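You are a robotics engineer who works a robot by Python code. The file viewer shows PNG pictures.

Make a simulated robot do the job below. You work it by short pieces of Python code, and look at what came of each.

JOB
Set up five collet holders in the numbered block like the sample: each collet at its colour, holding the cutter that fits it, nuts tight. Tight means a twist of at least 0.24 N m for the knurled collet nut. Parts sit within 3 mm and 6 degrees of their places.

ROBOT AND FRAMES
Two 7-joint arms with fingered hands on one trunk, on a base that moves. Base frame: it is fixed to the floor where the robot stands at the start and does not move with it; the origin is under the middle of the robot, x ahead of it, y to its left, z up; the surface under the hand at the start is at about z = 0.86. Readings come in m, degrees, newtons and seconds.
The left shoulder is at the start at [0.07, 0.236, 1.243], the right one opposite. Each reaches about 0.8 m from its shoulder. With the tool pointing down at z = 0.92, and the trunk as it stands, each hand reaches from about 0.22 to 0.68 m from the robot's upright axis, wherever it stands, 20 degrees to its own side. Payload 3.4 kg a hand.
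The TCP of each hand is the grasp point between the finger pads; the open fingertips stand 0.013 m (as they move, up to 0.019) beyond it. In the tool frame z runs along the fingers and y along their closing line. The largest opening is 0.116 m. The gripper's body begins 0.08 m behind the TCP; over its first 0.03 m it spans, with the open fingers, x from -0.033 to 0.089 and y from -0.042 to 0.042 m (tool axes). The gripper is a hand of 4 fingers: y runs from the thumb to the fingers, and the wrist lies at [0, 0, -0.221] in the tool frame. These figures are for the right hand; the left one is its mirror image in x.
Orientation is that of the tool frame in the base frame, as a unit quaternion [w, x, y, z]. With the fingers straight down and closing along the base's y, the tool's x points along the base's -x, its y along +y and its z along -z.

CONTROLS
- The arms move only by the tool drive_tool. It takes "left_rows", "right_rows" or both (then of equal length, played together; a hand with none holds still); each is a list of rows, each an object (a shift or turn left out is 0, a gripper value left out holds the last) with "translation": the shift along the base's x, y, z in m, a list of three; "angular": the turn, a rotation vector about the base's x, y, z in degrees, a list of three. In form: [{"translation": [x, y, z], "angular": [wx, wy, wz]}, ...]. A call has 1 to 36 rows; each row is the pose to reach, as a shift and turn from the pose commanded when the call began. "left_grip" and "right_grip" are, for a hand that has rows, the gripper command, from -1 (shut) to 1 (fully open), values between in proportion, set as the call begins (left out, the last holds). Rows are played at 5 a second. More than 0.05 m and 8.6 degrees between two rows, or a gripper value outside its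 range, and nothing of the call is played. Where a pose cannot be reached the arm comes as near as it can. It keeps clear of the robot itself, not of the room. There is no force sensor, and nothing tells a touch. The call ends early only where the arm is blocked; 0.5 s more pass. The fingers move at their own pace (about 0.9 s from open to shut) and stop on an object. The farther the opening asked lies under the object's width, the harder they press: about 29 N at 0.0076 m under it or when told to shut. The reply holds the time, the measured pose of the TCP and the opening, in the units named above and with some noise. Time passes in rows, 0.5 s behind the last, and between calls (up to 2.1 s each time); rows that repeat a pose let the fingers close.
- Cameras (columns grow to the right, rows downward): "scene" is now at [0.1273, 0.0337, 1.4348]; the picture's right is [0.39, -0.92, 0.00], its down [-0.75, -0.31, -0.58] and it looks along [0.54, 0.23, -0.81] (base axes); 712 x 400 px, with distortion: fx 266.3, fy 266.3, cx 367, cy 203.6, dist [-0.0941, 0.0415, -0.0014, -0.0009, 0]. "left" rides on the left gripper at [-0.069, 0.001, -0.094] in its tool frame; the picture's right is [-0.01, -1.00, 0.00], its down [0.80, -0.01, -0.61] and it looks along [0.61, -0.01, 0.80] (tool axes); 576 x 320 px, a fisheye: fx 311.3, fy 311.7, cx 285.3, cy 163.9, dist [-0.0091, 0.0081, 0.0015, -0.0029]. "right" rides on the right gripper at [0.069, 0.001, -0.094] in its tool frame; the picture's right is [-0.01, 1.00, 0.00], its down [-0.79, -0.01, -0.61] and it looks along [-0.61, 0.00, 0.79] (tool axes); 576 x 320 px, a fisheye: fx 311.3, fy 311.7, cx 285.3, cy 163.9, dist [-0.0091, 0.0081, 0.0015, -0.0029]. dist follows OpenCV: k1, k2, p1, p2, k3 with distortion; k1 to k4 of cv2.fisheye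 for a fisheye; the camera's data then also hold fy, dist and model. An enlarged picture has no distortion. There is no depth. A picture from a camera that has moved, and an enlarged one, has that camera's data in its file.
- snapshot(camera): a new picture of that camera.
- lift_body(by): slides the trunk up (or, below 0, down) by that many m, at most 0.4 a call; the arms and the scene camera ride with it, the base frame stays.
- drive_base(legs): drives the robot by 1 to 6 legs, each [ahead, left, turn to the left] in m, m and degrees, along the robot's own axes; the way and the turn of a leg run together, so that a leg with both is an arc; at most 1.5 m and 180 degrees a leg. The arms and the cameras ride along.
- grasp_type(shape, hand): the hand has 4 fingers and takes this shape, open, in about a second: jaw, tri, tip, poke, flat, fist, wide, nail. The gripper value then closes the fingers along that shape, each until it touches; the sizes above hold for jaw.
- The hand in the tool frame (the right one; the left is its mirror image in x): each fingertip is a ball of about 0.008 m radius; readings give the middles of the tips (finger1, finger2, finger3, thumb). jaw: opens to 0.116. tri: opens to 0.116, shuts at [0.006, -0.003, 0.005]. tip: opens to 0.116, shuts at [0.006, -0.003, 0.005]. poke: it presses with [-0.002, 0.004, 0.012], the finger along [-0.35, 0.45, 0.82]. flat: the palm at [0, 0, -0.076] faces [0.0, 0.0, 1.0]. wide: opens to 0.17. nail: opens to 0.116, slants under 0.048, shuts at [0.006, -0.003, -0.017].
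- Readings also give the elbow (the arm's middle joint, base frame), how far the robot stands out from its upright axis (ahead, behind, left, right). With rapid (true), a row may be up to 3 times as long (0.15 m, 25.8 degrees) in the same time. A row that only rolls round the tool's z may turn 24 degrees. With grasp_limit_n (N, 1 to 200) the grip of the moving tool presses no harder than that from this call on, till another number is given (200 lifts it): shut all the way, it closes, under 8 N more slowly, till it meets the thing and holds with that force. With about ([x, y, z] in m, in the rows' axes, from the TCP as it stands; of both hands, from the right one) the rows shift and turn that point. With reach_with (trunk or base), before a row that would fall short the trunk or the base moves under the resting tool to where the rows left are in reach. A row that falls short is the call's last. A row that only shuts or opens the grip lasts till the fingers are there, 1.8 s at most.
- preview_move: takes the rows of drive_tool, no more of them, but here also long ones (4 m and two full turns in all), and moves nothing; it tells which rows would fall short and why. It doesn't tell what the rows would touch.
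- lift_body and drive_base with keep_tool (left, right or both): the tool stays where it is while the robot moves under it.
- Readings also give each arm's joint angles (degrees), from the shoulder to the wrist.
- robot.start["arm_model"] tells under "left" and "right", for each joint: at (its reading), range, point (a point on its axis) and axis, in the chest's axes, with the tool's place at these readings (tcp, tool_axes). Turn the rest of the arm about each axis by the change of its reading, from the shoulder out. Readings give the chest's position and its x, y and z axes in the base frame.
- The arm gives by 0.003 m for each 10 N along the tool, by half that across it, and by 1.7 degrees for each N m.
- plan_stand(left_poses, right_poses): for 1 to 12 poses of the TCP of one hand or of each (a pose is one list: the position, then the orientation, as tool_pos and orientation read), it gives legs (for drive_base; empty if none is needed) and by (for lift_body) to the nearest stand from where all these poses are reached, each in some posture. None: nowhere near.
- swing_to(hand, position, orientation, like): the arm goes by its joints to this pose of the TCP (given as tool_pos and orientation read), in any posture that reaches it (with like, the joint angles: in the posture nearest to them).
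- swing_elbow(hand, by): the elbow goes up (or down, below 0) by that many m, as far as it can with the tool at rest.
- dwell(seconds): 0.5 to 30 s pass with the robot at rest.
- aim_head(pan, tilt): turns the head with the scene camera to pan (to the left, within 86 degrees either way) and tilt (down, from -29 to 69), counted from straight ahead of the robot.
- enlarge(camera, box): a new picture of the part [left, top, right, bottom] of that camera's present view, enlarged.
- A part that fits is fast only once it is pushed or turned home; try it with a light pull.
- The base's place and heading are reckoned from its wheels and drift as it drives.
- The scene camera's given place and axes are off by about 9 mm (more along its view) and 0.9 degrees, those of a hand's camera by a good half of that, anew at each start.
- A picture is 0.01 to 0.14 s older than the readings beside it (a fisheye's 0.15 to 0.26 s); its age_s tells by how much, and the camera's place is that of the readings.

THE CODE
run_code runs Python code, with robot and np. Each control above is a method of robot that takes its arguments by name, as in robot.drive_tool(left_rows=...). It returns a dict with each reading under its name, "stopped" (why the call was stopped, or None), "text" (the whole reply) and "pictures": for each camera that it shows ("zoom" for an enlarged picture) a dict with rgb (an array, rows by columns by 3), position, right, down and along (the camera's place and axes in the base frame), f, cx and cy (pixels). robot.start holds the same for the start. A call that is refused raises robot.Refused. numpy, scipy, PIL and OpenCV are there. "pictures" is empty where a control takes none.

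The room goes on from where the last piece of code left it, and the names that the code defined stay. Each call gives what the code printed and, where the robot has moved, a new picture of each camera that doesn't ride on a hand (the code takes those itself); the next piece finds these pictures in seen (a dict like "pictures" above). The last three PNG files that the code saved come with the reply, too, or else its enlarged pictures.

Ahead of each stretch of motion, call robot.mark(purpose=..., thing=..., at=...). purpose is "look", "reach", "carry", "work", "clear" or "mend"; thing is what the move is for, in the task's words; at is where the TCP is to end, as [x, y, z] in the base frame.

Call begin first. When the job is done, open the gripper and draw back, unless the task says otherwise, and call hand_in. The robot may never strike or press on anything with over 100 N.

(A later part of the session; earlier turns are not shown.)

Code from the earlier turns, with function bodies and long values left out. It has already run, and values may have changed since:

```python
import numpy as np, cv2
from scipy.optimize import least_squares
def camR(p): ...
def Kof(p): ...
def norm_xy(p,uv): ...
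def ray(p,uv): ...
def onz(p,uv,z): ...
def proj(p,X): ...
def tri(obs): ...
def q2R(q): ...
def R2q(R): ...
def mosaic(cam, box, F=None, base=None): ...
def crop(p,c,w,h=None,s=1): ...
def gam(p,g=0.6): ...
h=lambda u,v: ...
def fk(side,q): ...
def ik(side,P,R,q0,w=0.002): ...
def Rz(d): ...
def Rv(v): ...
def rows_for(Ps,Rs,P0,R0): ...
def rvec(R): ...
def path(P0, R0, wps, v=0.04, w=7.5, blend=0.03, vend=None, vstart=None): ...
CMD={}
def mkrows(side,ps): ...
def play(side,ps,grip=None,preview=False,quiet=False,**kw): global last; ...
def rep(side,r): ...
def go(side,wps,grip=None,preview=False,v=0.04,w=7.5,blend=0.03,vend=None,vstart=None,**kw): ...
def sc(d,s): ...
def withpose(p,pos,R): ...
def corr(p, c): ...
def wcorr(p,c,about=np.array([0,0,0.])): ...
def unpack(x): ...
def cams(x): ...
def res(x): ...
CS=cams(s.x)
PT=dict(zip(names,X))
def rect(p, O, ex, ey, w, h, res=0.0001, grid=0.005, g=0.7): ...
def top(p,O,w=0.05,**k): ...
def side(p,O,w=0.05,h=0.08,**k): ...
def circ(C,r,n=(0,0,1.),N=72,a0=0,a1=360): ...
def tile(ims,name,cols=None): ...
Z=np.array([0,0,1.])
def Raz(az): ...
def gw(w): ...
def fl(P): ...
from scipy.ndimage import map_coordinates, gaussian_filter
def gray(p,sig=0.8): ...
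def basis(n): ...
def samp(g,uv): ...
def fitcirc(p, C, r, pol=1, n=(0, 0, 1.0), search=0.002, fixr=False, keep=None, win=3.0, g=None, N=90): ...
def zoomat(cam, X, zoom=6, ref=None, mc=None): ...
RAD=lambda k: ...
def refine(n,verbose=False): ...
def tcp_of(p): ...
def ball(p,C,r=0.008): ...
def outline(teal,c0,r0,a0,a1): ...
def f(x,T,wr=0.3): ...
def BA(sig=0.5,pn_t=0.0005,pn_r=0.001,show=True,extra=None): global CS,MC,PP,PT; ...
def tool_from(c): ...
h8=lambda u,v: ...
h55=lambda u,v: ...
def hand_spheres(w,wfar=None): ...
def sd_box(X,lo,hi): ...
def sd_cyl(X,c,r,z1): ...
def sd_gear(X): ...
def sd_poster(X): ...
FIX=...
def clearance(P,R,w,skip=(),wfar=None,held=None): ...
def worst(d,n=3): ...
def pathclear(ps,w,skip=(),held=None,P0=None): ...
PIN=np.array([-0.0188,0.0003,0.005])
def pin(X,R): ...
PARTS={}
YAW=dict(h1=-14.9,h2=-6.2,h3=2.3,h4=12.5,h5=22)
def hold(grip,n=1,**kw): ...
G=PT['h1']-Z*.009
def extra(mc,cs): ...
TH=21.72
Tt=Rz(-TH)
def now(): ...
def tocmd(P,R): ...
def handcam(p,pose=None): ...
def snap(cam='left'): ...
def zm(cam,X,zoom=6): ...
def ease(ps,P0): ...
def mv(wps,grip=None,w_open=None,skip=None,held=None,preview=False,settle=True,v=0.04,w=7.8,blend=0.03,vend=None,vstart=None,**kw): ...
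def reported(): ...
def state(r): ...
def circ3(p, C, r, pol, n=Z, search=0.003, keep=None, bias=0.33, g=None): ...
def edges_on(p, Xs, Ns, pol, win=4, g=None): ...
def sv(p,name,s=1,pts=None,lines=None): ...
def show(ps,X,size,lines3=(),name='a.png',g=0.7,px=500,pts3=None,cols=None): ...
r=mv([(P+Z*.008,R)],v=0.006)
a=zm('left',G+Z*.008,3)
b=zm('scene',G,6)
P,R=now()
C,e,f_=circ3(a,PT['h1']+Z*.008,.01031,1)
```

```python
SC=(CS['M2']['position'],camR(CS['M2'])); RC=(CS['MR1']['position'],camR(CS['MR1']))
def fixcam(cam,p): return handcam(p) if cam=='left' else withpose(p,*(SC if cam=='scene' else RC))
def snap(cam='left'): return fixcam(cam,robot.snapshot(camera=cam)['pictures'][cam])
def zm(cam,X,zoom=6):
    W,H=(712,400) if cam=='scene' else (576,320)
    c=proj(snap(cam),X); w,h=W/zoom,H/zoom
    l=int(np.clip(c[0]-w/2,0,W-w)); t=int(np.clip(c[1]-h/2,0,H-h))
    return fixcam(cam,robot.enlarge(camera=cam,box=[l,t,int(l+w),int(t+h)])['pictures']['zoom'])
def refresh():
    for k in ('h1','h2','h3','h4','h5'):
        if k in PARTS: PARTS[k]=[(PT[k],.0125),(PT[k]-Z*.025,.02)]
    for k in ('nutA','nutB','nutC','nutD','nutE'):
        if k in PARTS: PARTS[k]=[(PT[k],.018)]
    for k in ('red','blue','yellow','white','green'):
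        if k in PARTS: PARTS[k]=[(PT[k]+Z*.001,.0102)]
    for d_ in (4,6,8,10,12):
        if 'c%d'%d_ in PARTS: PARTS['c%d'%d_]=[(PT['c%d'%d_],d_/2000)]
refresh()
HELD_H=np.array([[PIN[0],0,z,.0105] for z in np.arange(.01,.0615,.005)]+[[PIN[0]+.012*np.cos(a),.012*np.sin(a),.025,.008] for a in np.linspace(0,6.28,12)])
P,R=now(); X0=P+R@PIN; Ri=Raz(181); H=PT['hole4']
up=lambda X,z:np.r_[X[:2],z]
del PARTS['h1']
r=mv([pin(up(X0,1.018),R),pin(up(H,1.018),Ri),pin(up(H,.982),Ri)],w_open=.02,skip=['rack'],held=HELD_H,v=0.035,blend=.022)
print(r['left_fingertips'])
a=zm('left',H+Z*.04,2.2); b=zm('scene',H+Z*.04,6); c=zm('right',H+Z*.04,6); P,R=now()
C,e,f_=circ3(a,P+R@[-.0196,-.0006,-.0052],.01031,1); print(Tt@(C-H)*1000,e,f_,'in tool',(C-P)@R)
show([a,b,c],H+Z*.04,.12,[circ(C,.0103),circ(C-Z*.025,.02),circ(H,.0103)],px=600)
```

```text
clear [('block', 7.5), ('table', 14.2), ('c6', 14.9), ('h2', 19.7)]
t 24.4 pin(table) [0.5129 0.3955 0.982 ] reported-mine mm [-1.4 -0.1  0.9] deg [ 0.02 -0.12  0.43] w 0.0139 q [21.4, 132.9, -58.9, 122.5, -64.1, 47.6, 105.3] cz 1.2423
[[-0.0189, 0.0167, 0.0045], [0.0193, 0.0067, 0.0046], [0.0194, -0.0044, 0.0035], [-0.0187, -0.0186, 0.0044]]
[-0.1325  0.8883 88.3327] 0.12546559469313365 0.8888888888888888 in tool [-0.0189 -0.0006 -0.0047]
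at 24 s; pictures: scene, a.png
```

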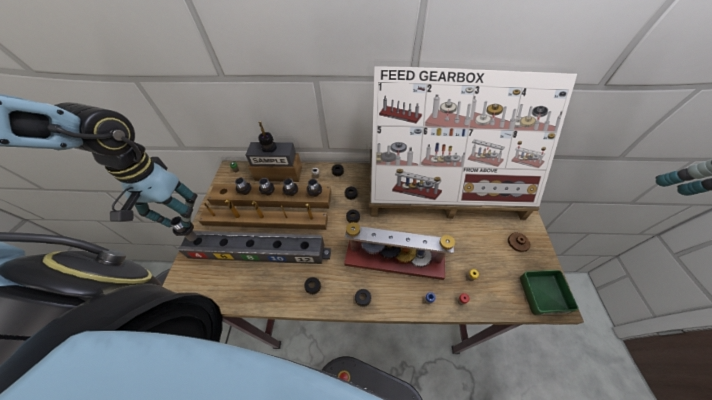

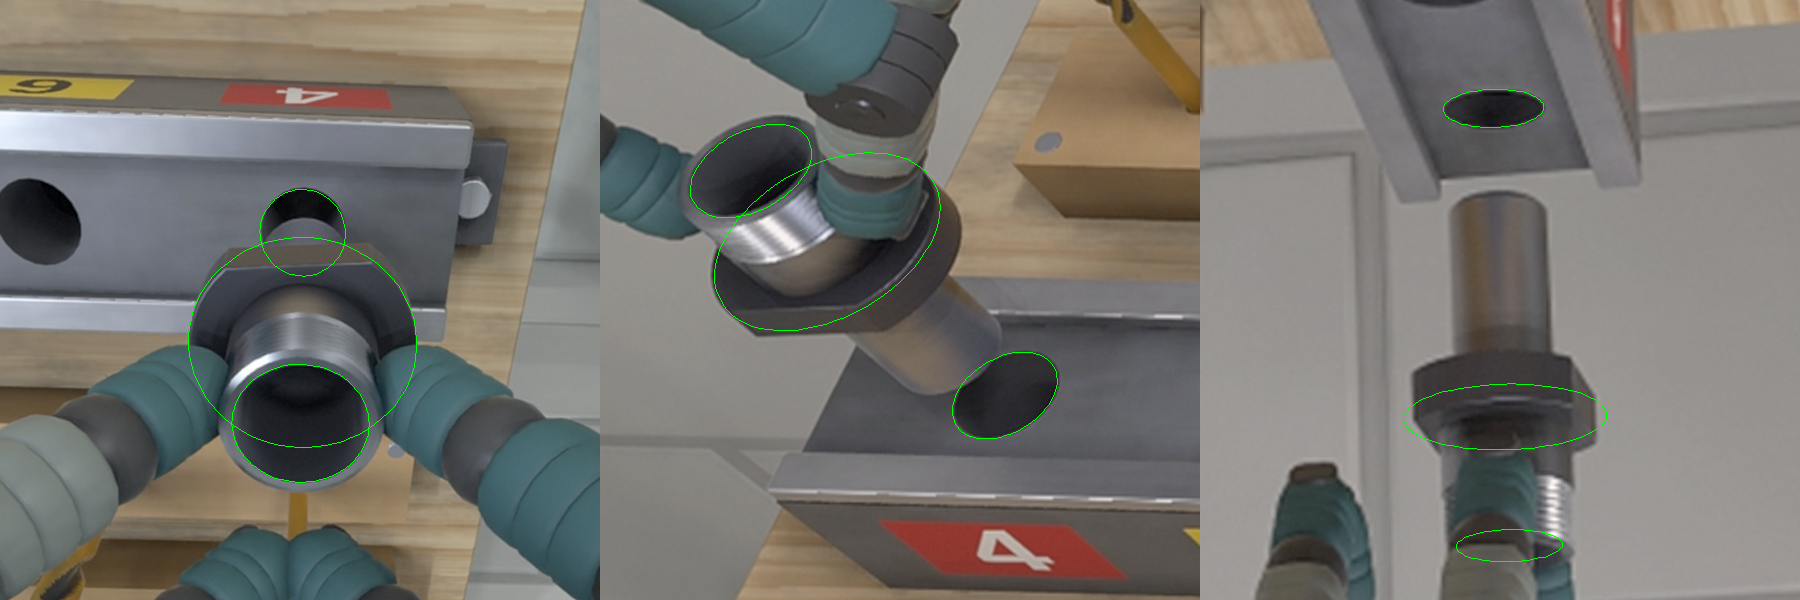

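```python
lib11=r'''
def arc(r,z,a0=0,a1=360,N=48):
    a=np.radians(np.linspace(a0,a1,N)); D=np.c_[np.cos(a),np.sin(a),0*a]; return r*D+[0,0,z],(r+.0005)*D+[0,0,z]
def seg(A,B,out,N=20):
    X=np.linspace(A,B,N); return X,X+np.array(out)*.0005
def sil(c,r0,z0,r1,z1,N=20):
    # two outline lines of a cone as seen from c (part frame)
    d=np.hypot(c[0],c[1]); az=np.arctan2(c[1],c[0]); k=(r1-r0)/(z1-z0); out=[]
    h=np.arccos(np.clip((r0+k*(c[2]-z0))/d,-1,1))
    for s in (1,-1):
        D=np.array([np.cos(az+s*h),np.sin(az+s*h),0]); out.append(seg(r0*D+[0,0,z0],r1*D+[0,0,z1],D,N))
    return out
def caz(c): return np.degrees(np.arctan2(c[1],c[0]))
def fingermask(p):
    if '_fm' not in p:
        im=gaussian_filter(p['rgb'].astype(np.float32),(1.5,1.5,0)); m=(im[...,1]/(im[...,0]+3)>1.22)&(im[...,2]/(im[...,0]+3)>1.22)&(im[...,2]<1.3*im[...,1])
        p['_fm']=cv2.dilate(cv2.morphologyEx(m.astype(np.uint8),cv2.MORPH_OPEN,np.ones((3,3),np.uint8)),np.ones((9,9),np.uint8)).astype(np.float32)
    return p['_fm']
def cedges(p,Xs,Ns,win):
    # colour edges
    if '_c' not in p: p['_c']=[gaussian_filter((p['rgb'][...,i].astype(np.float32)/255.)**0.6,0.8) for i in range(3)]
    uv=proj(p,Xs); tn=np.gradient(uv,axis=0); nr=np.c_[tn[:,1],-tn[:,0]]; nr/=np.linalg.norm(nr,axis=1)[:,None]+1e-12
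    t=np.arange(-win,win+.01,.25); q=uv[:,None]+t[None,:,None]*nr[:,None]
    d=np.sqrt(sum((samp(g,q+.7*nr[:,None])-samp(g,q-.7*nr[:,None]))**2 for g in p['_c'])/3)
    d=gaussian_filter(d,(1.0,0))
    i=(d*np.exp(-.5*(t/win)**2)).argmax(1); m=d[np.arange(len(i)),i]; w=np.clip(d-0.6*m[:,None],0,None)*(np.abs(t[None]-t[i][:,None])<1.6); tt=(w*t).sum(1)/np.maximum(w.sum(1),1e-9)
    H,W=p['_c'][0].shape; ok=(i>0)&(i<len(t)-1)&(m>0.008)&(uv[:,0]>3)&(uv[:,1]>3)&(uv[:,0]<W-4)&(uv[:,1]<H-4)&(samp(fingermask(p),uv)<.5)
    return uv+tt[:,None]*nr,nr,ok
def fitpose(views,model,C,R,dims=None,free=(),wins=(1.2,.7,.45,.35),sig_t=0.003,sig_r=(4,4,8),verbose=True):
    # model(name,campos in part frame,dims)-> list of (X,N); wins in mm
    dims=dict(dims or {}); C=np.array(C,float); C0=C.copy(); R0=R.copy()
    for win in wins:
        data=[]
        for nm,p in views:
            c=(p['position']-C)@R; px=((C-p['position'])@p['along'])/p['f']
            for j,(X,N) in enumerate(model(nm,c,dims)):
                E,nr,ok=cedges(p,C+X@R.T,C+N@R.T,max(1.75,win*.001/px)); data.append((nm,p,c,j,E,nr,ok,max(0.35*px,0.00005)/px))
        def f(x,raw=False):
            C1=C+x[:3]*.001; R1=R@Rv(x[3:6]); dm=dict(dims); r=[]
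            for k,v in zip(free,x[6:]): dm[k]=dims[k]+v*.001
            ms={}
            for nm,p,c,j,E,nr,ok,sg in data:
                if id(p) not in ms: ms[id(p)]=model(nm,c,dm)
                r.append((((proj(p,C1+ms[id(p)][j][0]@R1.T)-E)*nr).sum(1)/sg)[ok])
            if raw: return r
            return np.concatenate(r+[(C1-C0)/sig_t,rvec(R0.T@R1)/np.array(sig_r),x[6:]/2])
        s=least_squares(f,np.zeros(6+len(free)),loss='cauchy',f_scale=1.5,max_nfev=20); rr=f(s.x,True)
        C=C+s.x[:3]*.001; R=R@Rv(s.x[3:6])
        for k,v in zip(free,s.x[6:]): dims[k]+=v*.001
    if verbose: print('fit',[(d[0][0]+str(d[3]),'%d/%d'%((np.abs(r)<2).sum(),len(d[6]))) for d,r in zip(data,rr)],{k:round(dims[k]*1000,2) for k in free})
    return C,R,dims
def showfit(views,model,C,R,dims,X,size,name='a.png',px=500,extra=()):
    ims=[]
    for nm,p in views: ims+=show([p],X,size,[C+x@R.T for x,_ in model(nm,(p['position']-C)@R,dims)]+list(extra),None,px=px)
    if name: tile(ims,name)
    return ims
def reg(p,keys,rot=False,verbose=True):
    # move the camera so that the named circles fit; returns the corrected picture
    ob=[]
    for k in keys:
        r0,pol=RAD(k); uv=proj(p,PT[k]); H,W=p['rgb'].shape[:2]
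        if (PT[k]-p['position'])@p['along']<.02 or not(10<uv[0]<W-10 and 10<uv[1]<H-10): continue
        C,r,e,f=fitcirc(p,PT[k],r0,pol,search=0.0015)
        if f>0.7: ob.append((k,proj(p,C)))
    if not ob:
        if verbose: print('reg: none')
        return p
    def f(x):
        q=wcorr(p,np.r_[x[:3]*.001,np.radians(x[3:])],p['position']); return np.r_[np.concatenate([(proj(q,PT[k])-uv)/.3 for k,uv in ob]),x[:3]/[1,1,.6],x[3:]/.1]
    s=least_squares(f,np.zeros(6))
    if verbose: print('reg',[k for k,_ in ob],np.round(Tt@s.x[:3],2),np.round(Tt@s.x[3:],2),'rms',round(float(np.std(s.fun[:-6])*.3),2))
    return wcorr(p,np.r_[s.x[:3]*.001,np.radians(s.x[3:])],p['position'])
DH=dict(rb=.01031,zf=.025,zb=.035,af=.016,rf=.02,rs=.01,L=.069)
def m_holder(nm,c,d):
    out=[]; az=caz(c); hy=.0105
    if nm!='right': out.append(arc(d['rb'],0,0,352))
    if nm!='right':
        out.append(seg([d['af'],-hy,-d['zf']],[d['af'],hy,-d['zf']],[1,0,0])); out.append(seg([d['af'],-hy,-d['zb']],[d['af'],hy,-d['zb']],[1,0,0]))
    if nm=='left': out+=[arc(d['rf'],-d['zf'],42,80,12),arc(d['rf'],-d['zf'],-80,-42,12)]
    if d.get('shank',1):
        if nm!='left': out+=sil(c,d['rs'],-(.043 if nm=='right' else .051),d['rs'],-.066)
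        out.append(arc(d['rs'],-d['L'],az-60,az+60,20))
    return out
def Rpart(yaw): return Rz(TH+180+yaw)
def desc(C,R,L,H):
    B=C-R[:,2]*L; x=Tt@R[:,0]
    print('top-H',np.round(Tt@(C-H)*1000,2),'end-H',np.round(Tt@(B-H)*1000,2),'lean(u,v) deg',np.round(np.degrees((Tt@R[:,2])[:2]),2),'yaw',round(float(np.degrees(np.arctan2(-x[1],-x[0]))),2))
HOLES=['hole4','hole6','hole8','hole10','hole12']
'''
open('lib11.py','w').write(lib11); exec(lib11)
a=zm('left',H+Z*.04,1.6)
a=reg(a,HOLES); b=reg(b,HOLES); c=reg(c,HOLES)
V=[('left',a),('scene',b),('right',c)]
C1,R1,D1=fitpose(V,m_holder,C,Rpart(6),DH,free=('L','rs','af','zf','zb','rf'),wins=(2,1.5,1,.6,.4)); desc(C1,R1,D1['L'],H)
_=showfit(V,m_holder,C1,R1,D1,H+Z*.05,.10,px=600)
```

```text
reg ['hole6', 'hole8'] [ 0.72 -0.19  0.94] [-0.12 -0.05  0.09] rms 0.35
reg ['hole4', 'hole6'] [-0.1   0.14 -0.01] [0.01 0.01 0.01] rms 0.02
reg ['hole4', 'hole6', 'hole8', 'hole10'] [ 0.1  -0.11 -0.01] [ 0.   -0.01  0.01] rms 0.02
fit [('l0', '43/48'), ('l1', '20/20'), ('l2', '20/20'), ('l3', '3/12'), ('l4', '5/12'), ('l5', '4/20'), ('s0', '11/48'), ('s1', '18/20'), ('s2', '20/20'), ('s3', '20/20'), ('s4', '17/20'), ('s5', '2/20'), ('r0', '20/20'), ('r1', '11/20'), ('r2', '17/20')] {'L': np.float64(68.61), 'rs': np.float64(9.98), 'af': np.float64(13.23), 'zf': np.float64(29.55), 'zb': np.float64(40.01), 'rf': np.float64(18.52)}
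top-H [ 0.79  0.53 89.14] end-H [-0.34  2.12 20.55] lean(u,v) deg [ 0.94 -1.32] yaw 4.88
at 24 s; pictures: a.png
```

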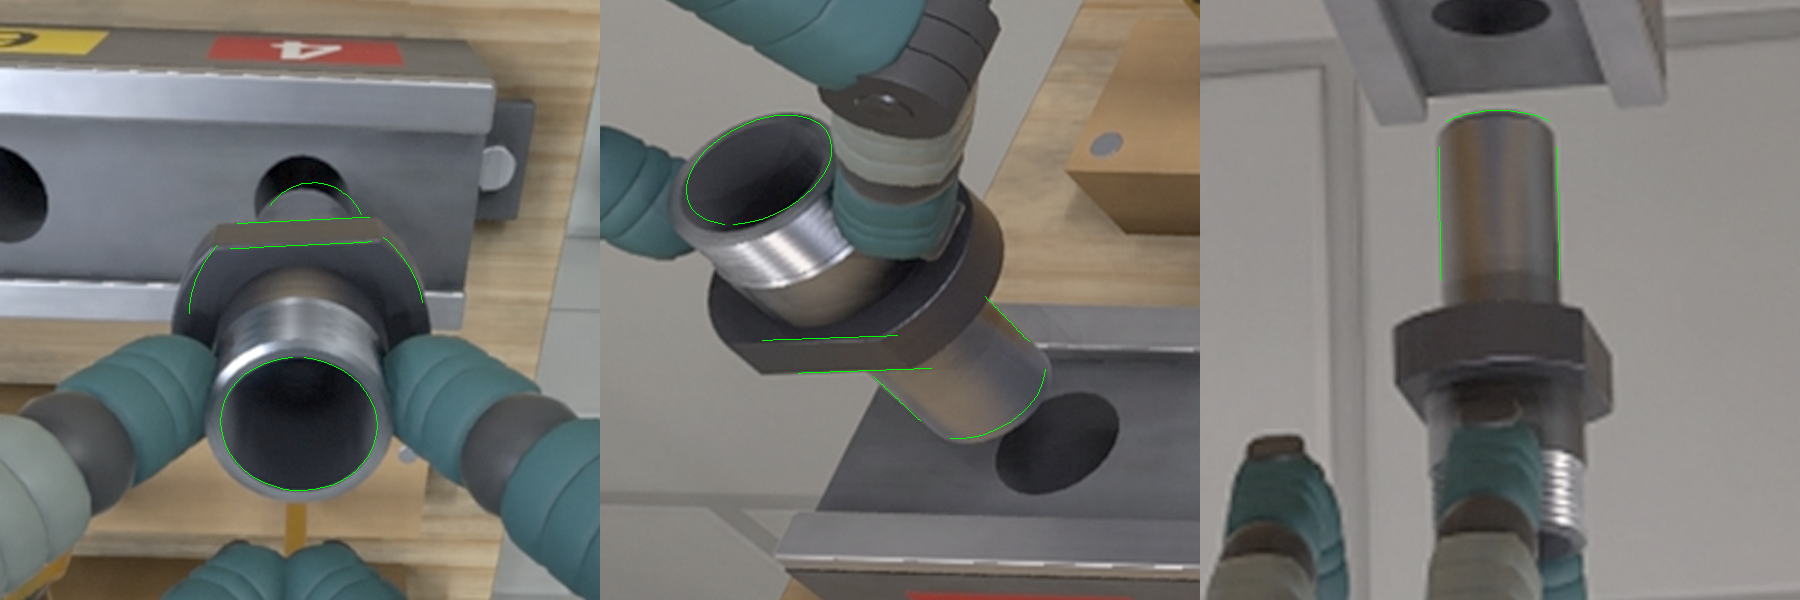

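```python
V0=[('left',CS['ML3']),('left',CS['ML2']),('scene',CS['M1']),('scene',CS['M0'])]
Cx,Rx,Dx=fitpose(V0,m_holder,PT['h1'],Rpart(-14.9),dict(DH,shank=0),free=('af','zf','zb','rf'),wins=(.8,.5,.35),sig_r=(.3,.3,5)); desc(Cx,Rx,.069,PT['h1'])
DH.update({k:Dx[k] for k in ('af','zf','zb','rf')})
a0=zm('left',H+Z*.04,1.6); a=a0
def pair(k,p,keep=None):
    C,e,f=circ3(p,PT[k],.01031,1,keep=keep); return np.round(Tt@(C-PT[k])*1000,2),round(e,2),round(f,2)
print(pair('hole6',a),pair('hole8',a),fitcirc(a,H,.0103,1,fixr=True,keep=lambda D:D@Tt[0]<-.3)[0]-H)
V=[('left',a),('scene',b),('right',c)]
C1,R1,D1=fitpose(V,m_holder,C,Rpart(6),DH,free=('L',),wins=(1.5,1,.6,.4)); desc(C1,R1,D1['L'],H)
_=showfit(V,m_holder,C1,R1,D1,H+Z*.05,.10,px=600,extra=[circ(H,.0103)])
```

```text
fit [('l0', '48/48'), ('l1', '20/20'), ('l2', '11/20'), ('l3', '6/12'), ('l4', '10/12'), ('l0', '48/48'), ('l1', '20/20'), ('l2', '14/20'), ('l3', '11/12'), ('l4', '12/12'), ('s0', '48/48'), ('s1', '4/20'), ('s2', '15/20'), ('s0', '48/48'), ('s1', '9/20'), ('s2', '19/20')] {'af': np.float64(15.79), 'zf': np.float64(24.43), 'zb': np.float64(33.8), 'rf': np.float64(19.79)}
top-H [0.02 0.01 0.  ] end-H [ -0.27   0.37 -69.  ] lean(u,v) deg [ 0.24 -0.3 ] yaw -14.73
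(array([-0.36, -0.21, -2.61]), 0.09, 1.0) (array([-1.02,  0.06, -2.19]), 0.1, 0.92) [-0.0003 -0.0001  0.    ]
fit [('l0', '25/48'), ('l1', '0/20'), ('l2', '20/20'), ('l3', '6/12'), ('l4', '5/12'), ('l5', '10/20'), ('s0', '35/48'), ('s1', '16/20'), ('s2', '5/20'), ('s3', '20/20'), ('s4', '20/20'), ('s5', '1/20'), ('r0', '12/20'), ('r1', '0/20'), ('r2', '15/20')] {'L': np.float64(68.55)}
top-H [-0.44  1.04 89.19] end-H [-0.68  1.09 20.64] lean(u,v) deg [ 0.2  -0.04] yaw 3.99
at 24 s; pictures: a.png
```

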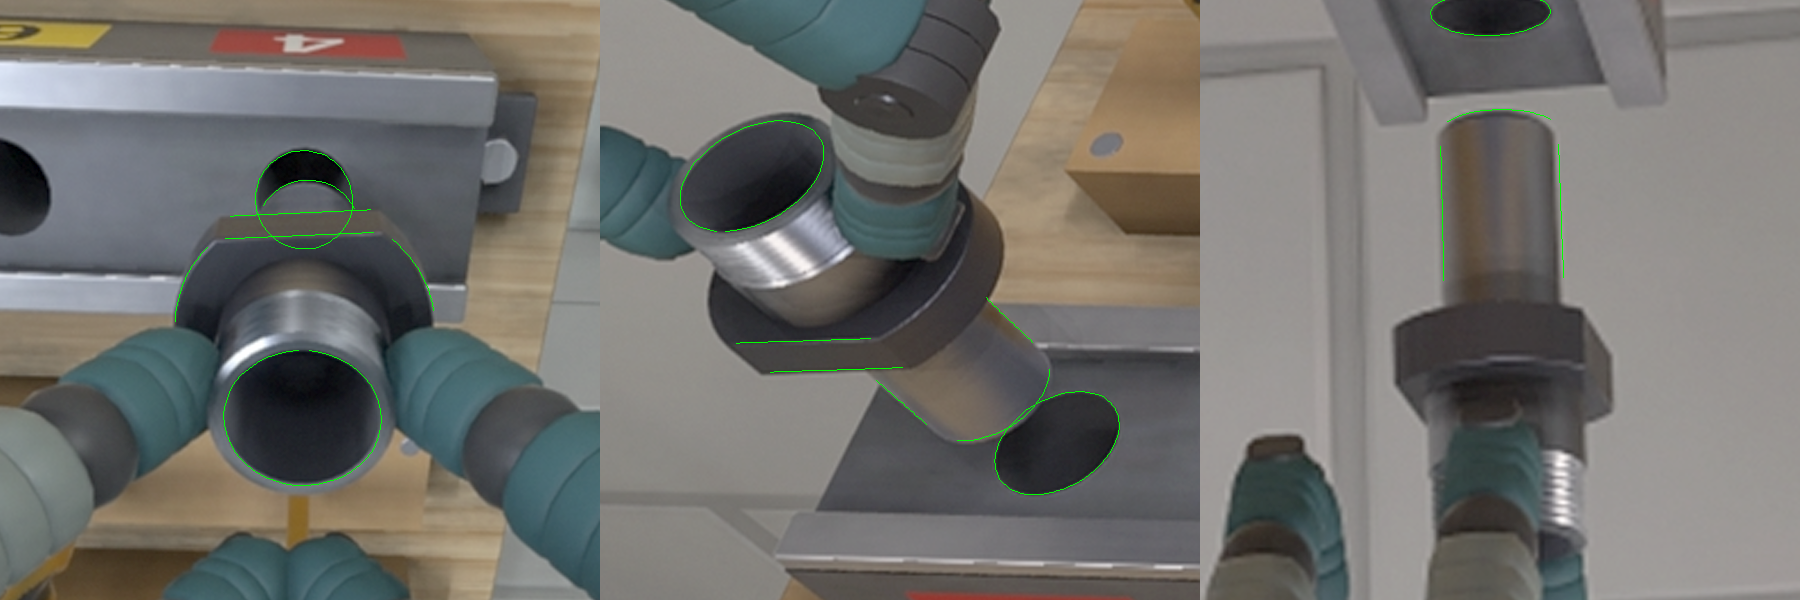

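```python
def moved(C,R,Ct,Rt,pose=None):
    P,Rh=pose or now(); Q=Rt@R.T; return Ct+Q@(P-C),Q@Rh
DH['L']=.0687
Cn=H+Tt.T@[-.0004,.001,.0888]
r=mv([moved(Cn,Rpart(4.5),H+Z*(.0687+.004),Rpart(0))],v=0.008,w=3,vend=.002)
def look_holder(H,z,yaw=0,shank=1,C=None):
    global V
    X=H+Z*(z-.03); a=zm('left',X,2); b=reg(zm('scene',X,6),HOLES); c=reg(zm('right',X,6),HOLES)
    P,R=now(); Cb,e,f=circ3(a,H+Z*z if C is None else C,.01031,1); print('bore in tool',(Cb-P)@R,'bore-H',np.round(Tt@(Cb-H)*1000,2),round(f,2))
    V=[('left',a),('scene',b),('right',c)]; d=dict(DH,shank=shank)
    for VV in ([V[0]],V[1:],V):
        C1,R1,_=fitpose(VV,m_holder,Cb,Rpart(yaw),d,wins=(1.5,1,.6,.4),verbose=len(VV)==3); desc(C1,R1,DH['L'],H)
    showfit(V,m_holder,C1,R1,d,H+Z*(z-.035),.095,px=560,extra=[circ(H,.0103)])
    return C1,R1
C1,R1=look_holder(H,.0727)
print(pair('hole6',zm('left',PT['hole6'],3)))
```

```text
t 25.9 pin(table) [0.5132 0.3944 0.9659] reported-mine mm [-0.5 -0.4  0.2] deg [ 0.02 -0.09  0.15] w 0.0139 q [20.1, 130.3, -59.4, 122.0, -66.7, 45.8, 102.7] cz 1.2423
reg ['hole6'] [-0.05  0.05  0.  ] [0.01 0.   0.01] rms 0.0
reg ['hole6', 'hole8', 'hole10'] [-0.05 -0.11 -0.01] [0.02 0.   0.01] rms 0.03
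bore in tool [-0.0188 -0.0006 -0.0045] bore-H [ 0.41 -0.15 72.04] 0.96
top-H [ 0.74 -0.14 71.53] end-H [ 0.3  -0.28  2.83] lean(u,v) deg [0.37 0.11] yaw 0.99
top-H [ 0.71 -0.19 72.87] end-H [ 0.36 -0.59  4.17] lean(u,v) deg [0.29 0.33] yaw -0.5
fit [('l0', '12/48'), ('l1', '20/20'), ('l2', '0/20'), ('l3', '5/12'), ('l4', '6/12'), ('l5', '3/20'), ('s0', '31/48'), ('s1', '1/20'), ('s2', '20/20'), ('s3', '18/20'), ('s4', '20/20'), ('s5', '20/20'), ('r0', '16/20'), ('r1', '20/20'), ('r2', '17/20')] {}
top-H [ 0.51  0.08 72.67] end-H [ 0.42 -0.46  3.97] lean(u,v) deg [0.08 0.45] yaw -0.81
(array([-0.52,  0.2 , -1.22]), 0.14, 1.0)
at 26 s; pictures: scene, a.png
```

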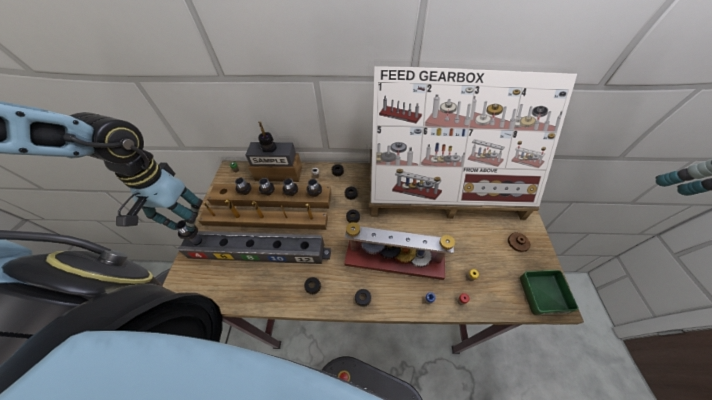

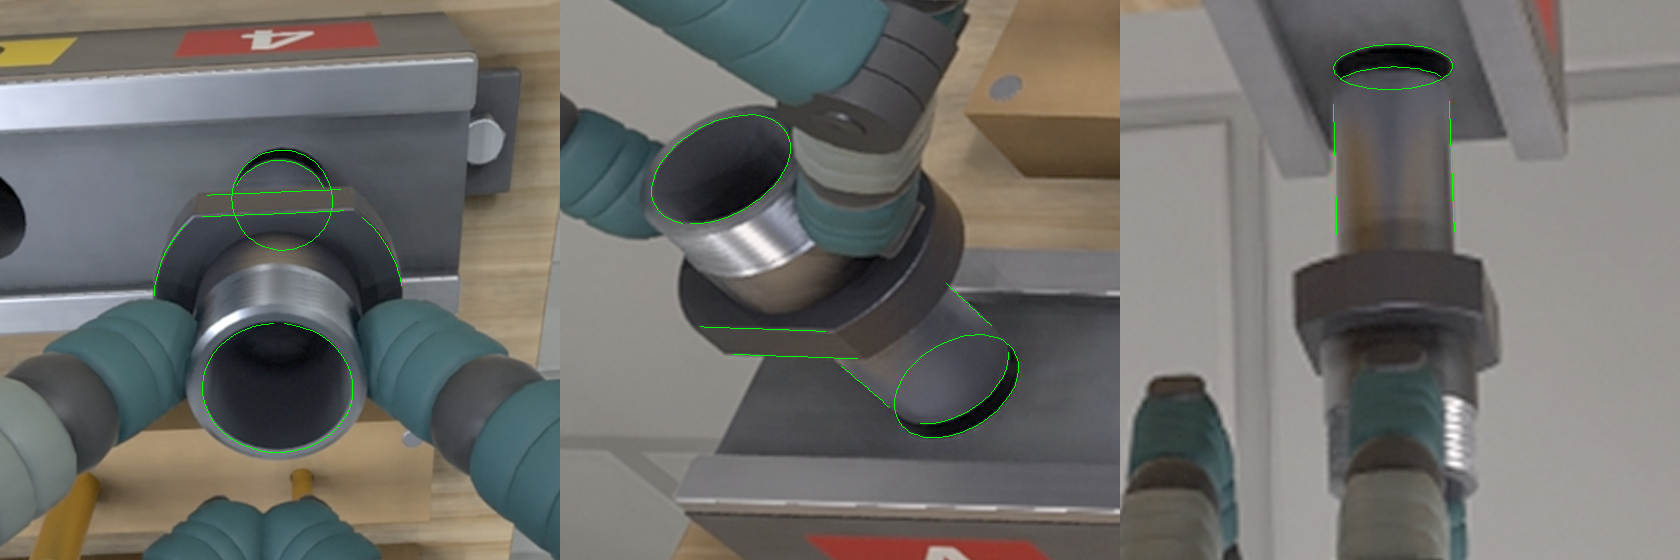

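```python
def Rlean(lu,lv,yaw): return Tt.T@Rv([-lv,lu,0])@Tt@Rpart(yaw)
Cn=H+Tt.T@[.00065,-.00015,.0728]; Rn=Rlean(.3,.3,0); p0=now()
r=mv([moved(Cn,Rn,H+Z*(.0687+.0015),Rpart(0)),moved(Cn,Rn,H+Z*(.0687-.006),Rpart(0))],v=0.004,w=3,blend=.001,vend=.002)
C1,R1=look_holder(H,.0627)
```

```text
t 27.3 pin(table) [0.5126 0.3946 0.9558] reported-mine mm [-0.4 -0.8 -0.4] deg [-0.36 -0.26  0.15] w 0.0139 q [19.1, 129.3, -60.1, 122.1, -68.3, 43.6, 103.8] cz 1.2423
reg ['hole6'] [-0.09  0.09  0.  ] [0.01 0.01 0.01] rms 0.0
reg ['hole6', 'hole8', 'hole10'] [-0.04  0.11  0.02] [-0.  0. -0.] rms 0.03
bore in tool [-0.0187 -0.0006 -0.0044] bore-H [-0.14  0.   61.84] 0.98
top-H [ 0.17  0.01 61.25] end-H [ 1.09 -0.18 -7.45] lean(u,v) deg [-0.77  0.16] yaw -0.65
top-H [-0.59 -1.59 63.86] end-H [ 0.07 -0.66 -4.83] lean(u,v) deg [-0.55 -0.78] yaw 0.72
fit [('l0', '28/48'), ('l1', '20/20'), ('l2', '0/20'), ('l3', '6/12'), ('l4', '5/12'), ('l5', '6/20'), ('s0', '17/48'), ('s1', '0/20'), ('s2', '18/20'), ('s3', '13/20'), ('s4', '17/20'), ('s5', '0/20'), ('r0', '13/20'), ('r1', '12/20'), ('r2', '0/20')] {}
top-H [-0.12  0.07 62.06] end-H [ 0.58  0.03 -6.63] lean(u,v) deg [-0.59  0.03] yaw -0.51
at 27 s; pictures: scene, a.png
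```

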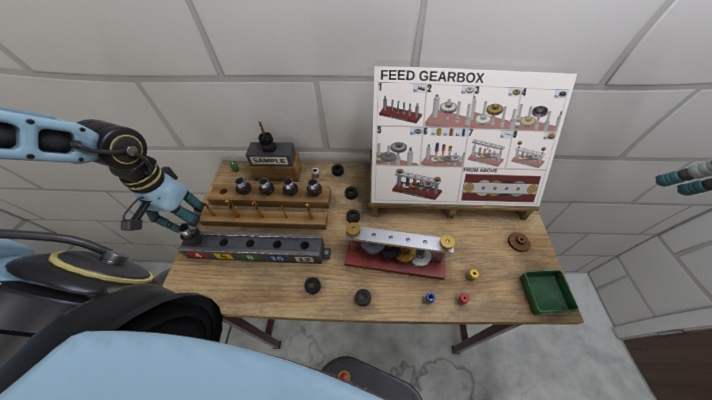

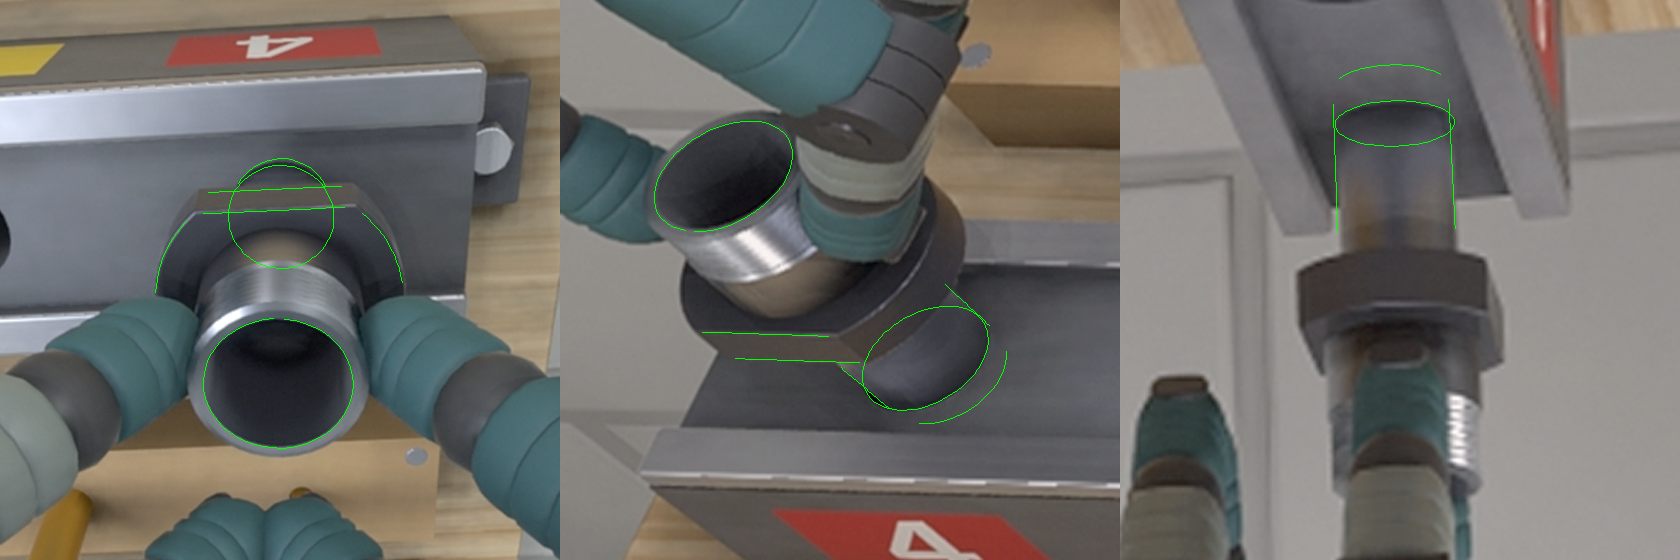

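```python
P,R=now()
r=mv([(P-Z*(.0627-.034+.001),R)],v=0.008,vend=.002)
C1,R1=look_holder(H,.034,shank=0); print(r['left_fingertips'])
```

```text
t 29.0 pin(table) [0.5126 0.3946 0.9261] reported-mine mm [-0.1 -1.2  1. ] deg [-0.45 -0.28  0.23] w 0.014 q [15.6, 125.3, -60.8, 120.5, -72.2, 40.0, 106.5] cz 1.2424
reg ['hole6', 'hole8'] [-0.11 -0.05  0.03] [0.01 0.01 0.  ] rms 0.04
reg ['hole6', 'hole8', 'hole10', 'hole12'] [-0.05  0.07  0.02] [ 0.  0. -0.] rms 0.02
bore in tool [-0.0185 -0.0005 -0.0046] bore-H [-0.02 -0.07 32.32] 0.92
top-H [-0.12 -0.1  32.44] end-H [ -0.93   2.15 -36.22] lean(u,v) deg [ 0.68 -1.87] yaw 0.27
top-H [ 2.76  3.74 29.3 ] end-H [  3.34   3.54 -39.4 ] lean(u,v) deg [-0.48  0.17] yaw -0.44
fit [('l0', '46/48'), ('l1', '18/20'), ('l2', '20/20'), ('l3', '4/12'), ('l4', '5/12'), ('s0', '12/48'), ('s1', '0/20'), ('s2', '0/20')] {}
top-H [ 0.01 -0.1  32.27] end-H [ -1.01   2.16 -36.39] lean(u,v) deg [ 0.85 -1.89] yaw 0.21
[[-0.0189, 0.0167, 0.0045], [0.0193, 0.0067, 0.0046], [0.0194, -0.0044, 0.0035], [-0.0187, -0.0186, 0.0044]]
at 29 s; pictures: scene, a.png
```

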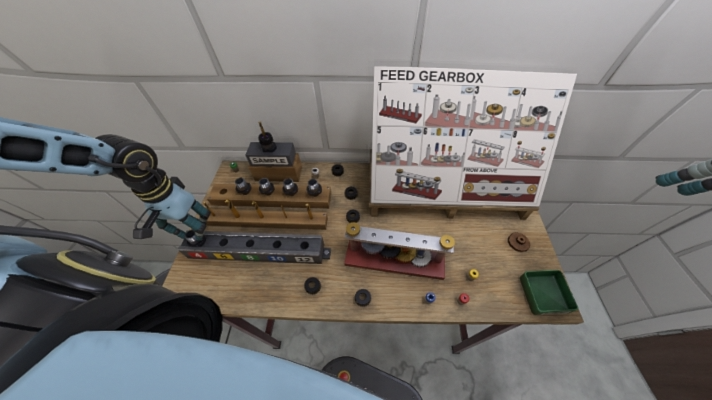

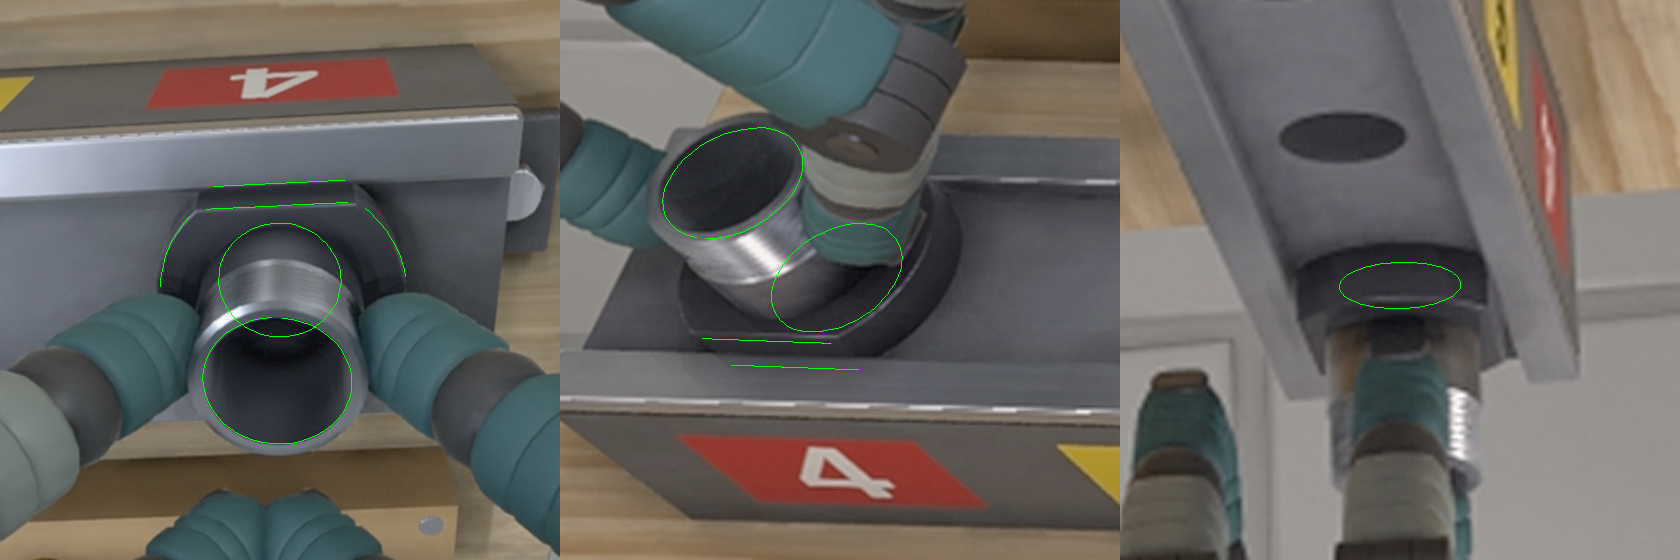

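```python
PINH=np.array([-0.0190,-0.0003,0.005])
def pinh(X,R): return (np.asarray(X)-R@PINH,R)
def release(w,thing,n=1):
    robot.mark(purpose='clear',thing=thing,at=fl(now()[0]+Z*.04))
    r=play('left',[CMD['left']]*n,grip=gw(w),quiet=True); print('released',r['t'],r['left_grip_width']); return r
def seated(k,z=.034):
    X=PT[k]+Z*z; PARTS['H'+k]=[(X,.0125),(X-Z*.0245,.02)]
def reach_holder(k,az,skip=()):
    global G
    G=PT[k]-Z*.0095; Rg=Raz(az); P,R=now(); X0=P+R@PIN
    robot.mark(purpose='reach',thing='collet holder',at=fl(pinh(G,Rg)[0]))
    r=mv([pin(up(X0,.982),R),pinh(up(G,.982),Rg),pinh(G,Rg)],w_open=.035,skip=list(skip),v=0.04,blend=.022,vend=.006)
    return check_holder(k)
def check_holder(k):
    a=zm('left',G,2.5); P,R=now()
    C,e,f_=circ3(a,PT[k],.01031,1); t=(C-P)@R; print('bore-map',np.round(Tt@(C-PT[k])*1000,2),round(e,2),round(f_,2),'in tool',t)
    C1,R1,_=fitpose([('left',a)],m_holder,C,Rpart(YAW[k]),dict(DH,shank=0),wins=(1,.6,.4),sig_r=(.2,.2,5),verbose=False); desc(C1,R1,.0687,PT[k])
    showfit([('left',a)],m_holder,C1,R1,dict(DH,shank=0),G,.07,px=400)
    return t
release(.034,'collet holder'); seated('hole4')
t=reach_holder('h2',170)
b=reg(zm('scene',H+Z*.02,6),HOLES); c=reg(zm('right',H+Z*.02,6),HOLES)
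def tri_circle(ps,C,r,pol,keep=None):
    ob=[]
    for p in ps:
        C1,r1,e,f=fitcirc(p,C,r,pol,search=0.002,keep=keep(p) if keep else None); ob.append((p,proj(p,C1)))
        if f<.5: print('poor',f)
    return tri(ob)
X,e=tri_circle([b,c],H+Z*.034,.0103,1); print('seated top-H',Tt@(X-H)*1000,e)
show([b,c],H+Z*.02,.07,[circ(X,.0103)],'b.png',px=400)
```

```text
released 30.3 0.0329
clear [('Hhole4', 4.2), ('h2', 4.4), ('h3', 6.6), ('block', 16.0)]
t 33.0 pin(table) [0.6752 0.3306 0.9262] reported-mine mm [-0.4 -0.9  0.1] deg [-0.3  -0.01  0.4 ] w 0.0338 q [-42.7, 109.8, 12.7, 87.8, -71.6, 59.8, 104.3] cz 1.2445
bore-map [-1.13  0.6  -0.78] 0.12 1.0 in tool [-0.0202 -0.0007 -0.0037]
top-H [-1.08  0.59 -0.86] end-H [ -1.58   1.12 -69.56] lean(u,v) deg [ 0.42 -0.45] yaw -6.09
reg ['hole6'] [0.31 0.12 0.09] [ 0.03 -0.04 -0.01] rms 0.01
reg ['hole6', 'hole8', 'hole10', 'hole12'] [-0.04 -0.39 -0.07] [0.02 0.01 0.01] rms 0.05
seated top-H [-0.0096 -0.242  34.1784] [5.813734777877473e-05, 5.813734777866073e-05]
at 33 s; pictures: scene, a.png, b.png
```

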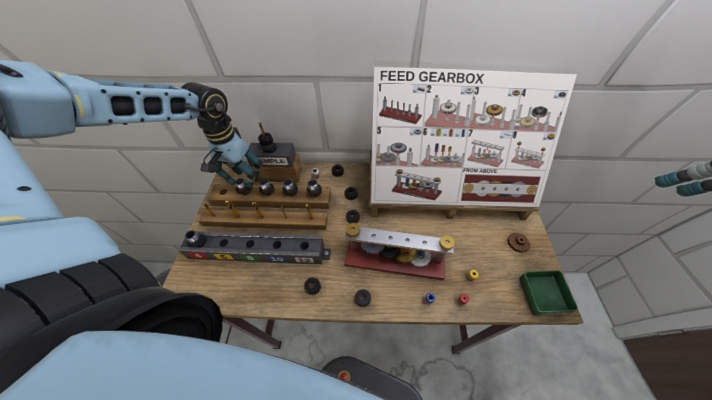

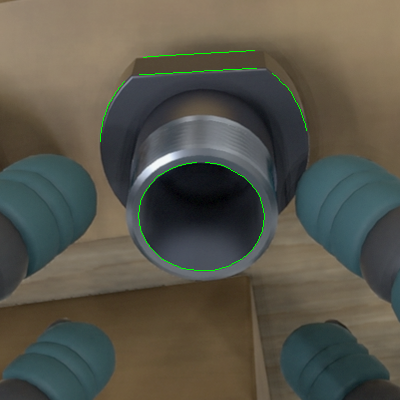

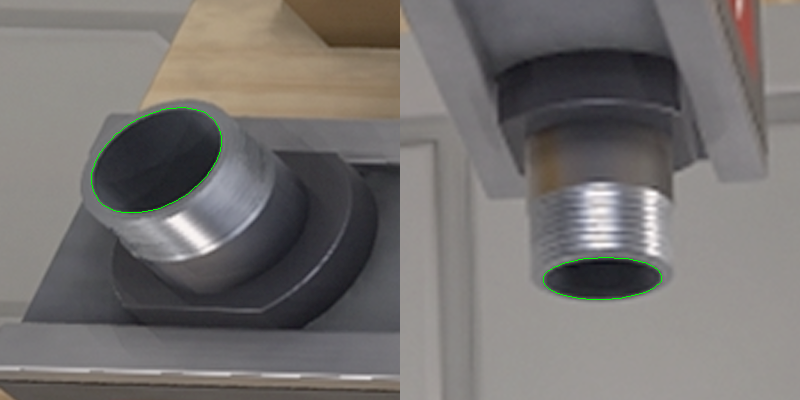

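```python
def close_on(t,aim=(-.0192,-.0003),n=8,force=7,grip=-1):
    P,R=CMD['left']; d=np.r_[t[0]-aim[0],t[1]-aim[1],0]
    if np.linalg.norm(d)<.0004: d*=0
    r=play('left',[(P+R@d,R)]*n,grip=grip,quiet=True,grasp_limit_n=force); tp=np.array(r['left_fingertips'])
    print('closed t',r['t'],'near gap',round((tp[0,1]-tp[3,1]-.016)*1000,1),'far gap',round((tp[1,1]-tp[2,1]-.016)*1000,1),'mid',(tp[0]+tp[3])/2); return r
r=close_on(t,n=6); t=check_holder('h2')
```

```text
closed t 34.5 near gap 21.2 far gap -3.4 mid [-0.0192  0.0011  0.0037]
bore-map [-0.71 -0.42 -0.26] 0.21 1.0 in tool [-0.0186  0.0006 -0.0042]
top-H [-0.7  -0.43 -0.27] end-H [ -1.13   0.52 -68.96] lean(u,v) deg [ 0.36 -0.8 ] yaw -6.03
at 35 s; pictures: scene, a.png
```

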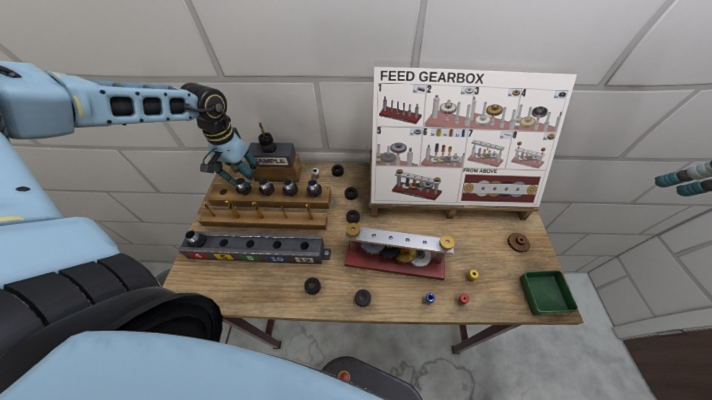

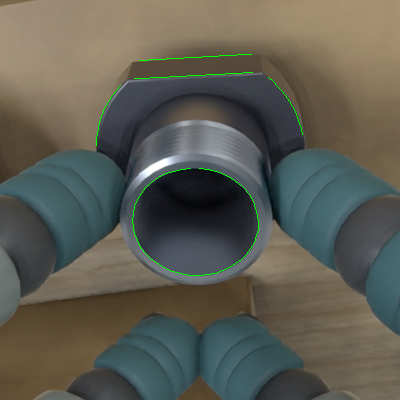

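```python
HELD_H=np.array([[PIN[0],0,z,.0102] for z in np.arange(.01,.0551,.005)]+[[PIN[0]+.012*np.cos(a),.012*np.sin(a),.025,.008] for a in np.linspace(0,6.28,12)])
def carry_holder(k,hole,t,yaw):
    global H
    H=PT[hole]; P,R=now(); C=P+R@t; Rp=Rpart(yaw); PARTS.pop(k,None)
    zc=max(1.022,max(PT['c%d'%d][2] for d in (4,6,8,10,12) if abs((Tt@(PT['c%d'%d]-H))[1])<.04)+.0687+.013)
    fin=moved(C,Rp,H+Z*.0737,Rpart(0))
    robot.mark(purpose='carry',thing='collet holder',at=fl(fin[0]-Z*.04))
    r=mv([moved(C,Rp,up(C,zc),Rp),moved(C,Rp,up(H,zc),Rpart(0)),fin],w_open=.02,skip=['rack','table'],held=HELD_H,v=0.033,blend=.02,vstart=.002,vend=.003)
    tp=np.array(r['left_fingertips']); print('near gap',round((tp[0,1]-tp[3,1]-.016)*1000,1))
    return look_holder(H,.0737)
C1,R1=carry_holder('h2','hole6',t,-6.05)
```

```text
clear [('block', -1.3), ('h3', 12.2), ('c12', 12.3), ('sample', 18.8)]
Traceback (most recent call last):
  File "code48", line 12, in <module>
    C1,R1=carry_holder('h2','hole6',t,-6.05)
          ~~~~~~~~~~~~^^^^^^^^^^^^^^^^^^^^^^
  File "code48", line 9, in carry_holder
    r=mv([moved(C,Rp,up(C,zc),Rp),moved(C,Rp,up(H,zc),Rpart(0)),fin],w_open=.02,skip=['rack','table'],held=HELD_H,v=0.033,blend=.02,vstart=.002,vend=.003)
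Exception: too close
at 35 s; pictures: none, as the robot has not moved
```

```python
FIX['block']=lambda X:np.minimum.reduce([sd_box(X,[.4885,.106,.8],[.5385,.427,.9034]),sd_box(X,[.4885,.106,.8],[.4963,.427,.9087]),sd_box(X,[.5303,.106,.8],[.5385,.427,.9087])])
C1,R1=carry_holder('h2','hole6',t,-6.05)
```

```text
clear [('block', 4.3), ('h3', 12.2), ('c12', 12.3), ('sample', 18.8)]
t 37.6 pin(table) [0.5127 0.3317 0.9679] reported-mine mm [ 0.3 -0.5 -0.1] deg [-0.11 -0.27  0.09] w 0.0147 q [22.2, 126.1, -52.3, 129.7, -75.9, 50.9, 119.5] cz 1.2413
near gap 20.7
reg ['hole8'] [-0.22 -0.2  -0.08] [-0.03  0.03  0.  ] rms 0.0
reg ['hole6', 'hole8', 'hole10', 'hole12'] [-0.03 -0.3  -0.04] [0.03 0.   0.01] rms 0.04
bore in tool [-0.0175  0.0014 -0.0036] bore-H [ 1.08 -0.83 73.09] 0.94
top-H [ 1.14 -0.83 73.  ] end-H [0.35 0.94 4.33] lean(u,v) deg [ 0.66 -1.47] yaw -1.65
top-H [ 1.33 -1.23 74.68] end-H [0.05 0.05 6.  ] lean(u,v) deg [ 1.07 -1.07] yaw 1.39
fit [('l0', '19/48'), ('l1', '12/20'), ('l2', '7/20'), ('l3', '5/12'), ('l4', '5/12'), ('l5', '5/20'), ('s0', '18/48'), ('s1', '0/20'), ('s2', '11/20'), ('s3', '4/20'), ('s4', '20/20'), ('s5', '20/20'), ('r0', '20/20'), ('r1', '20/20'), ('r2', '20/20')] {}
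top-H [ 0.58 -0.55 74.25] end-H [0.37 0.43 5.56] lean(u,v) deg [ 0.17 -0.81] yaw -2.0
at 38 s; pictures: scene, a.png
```

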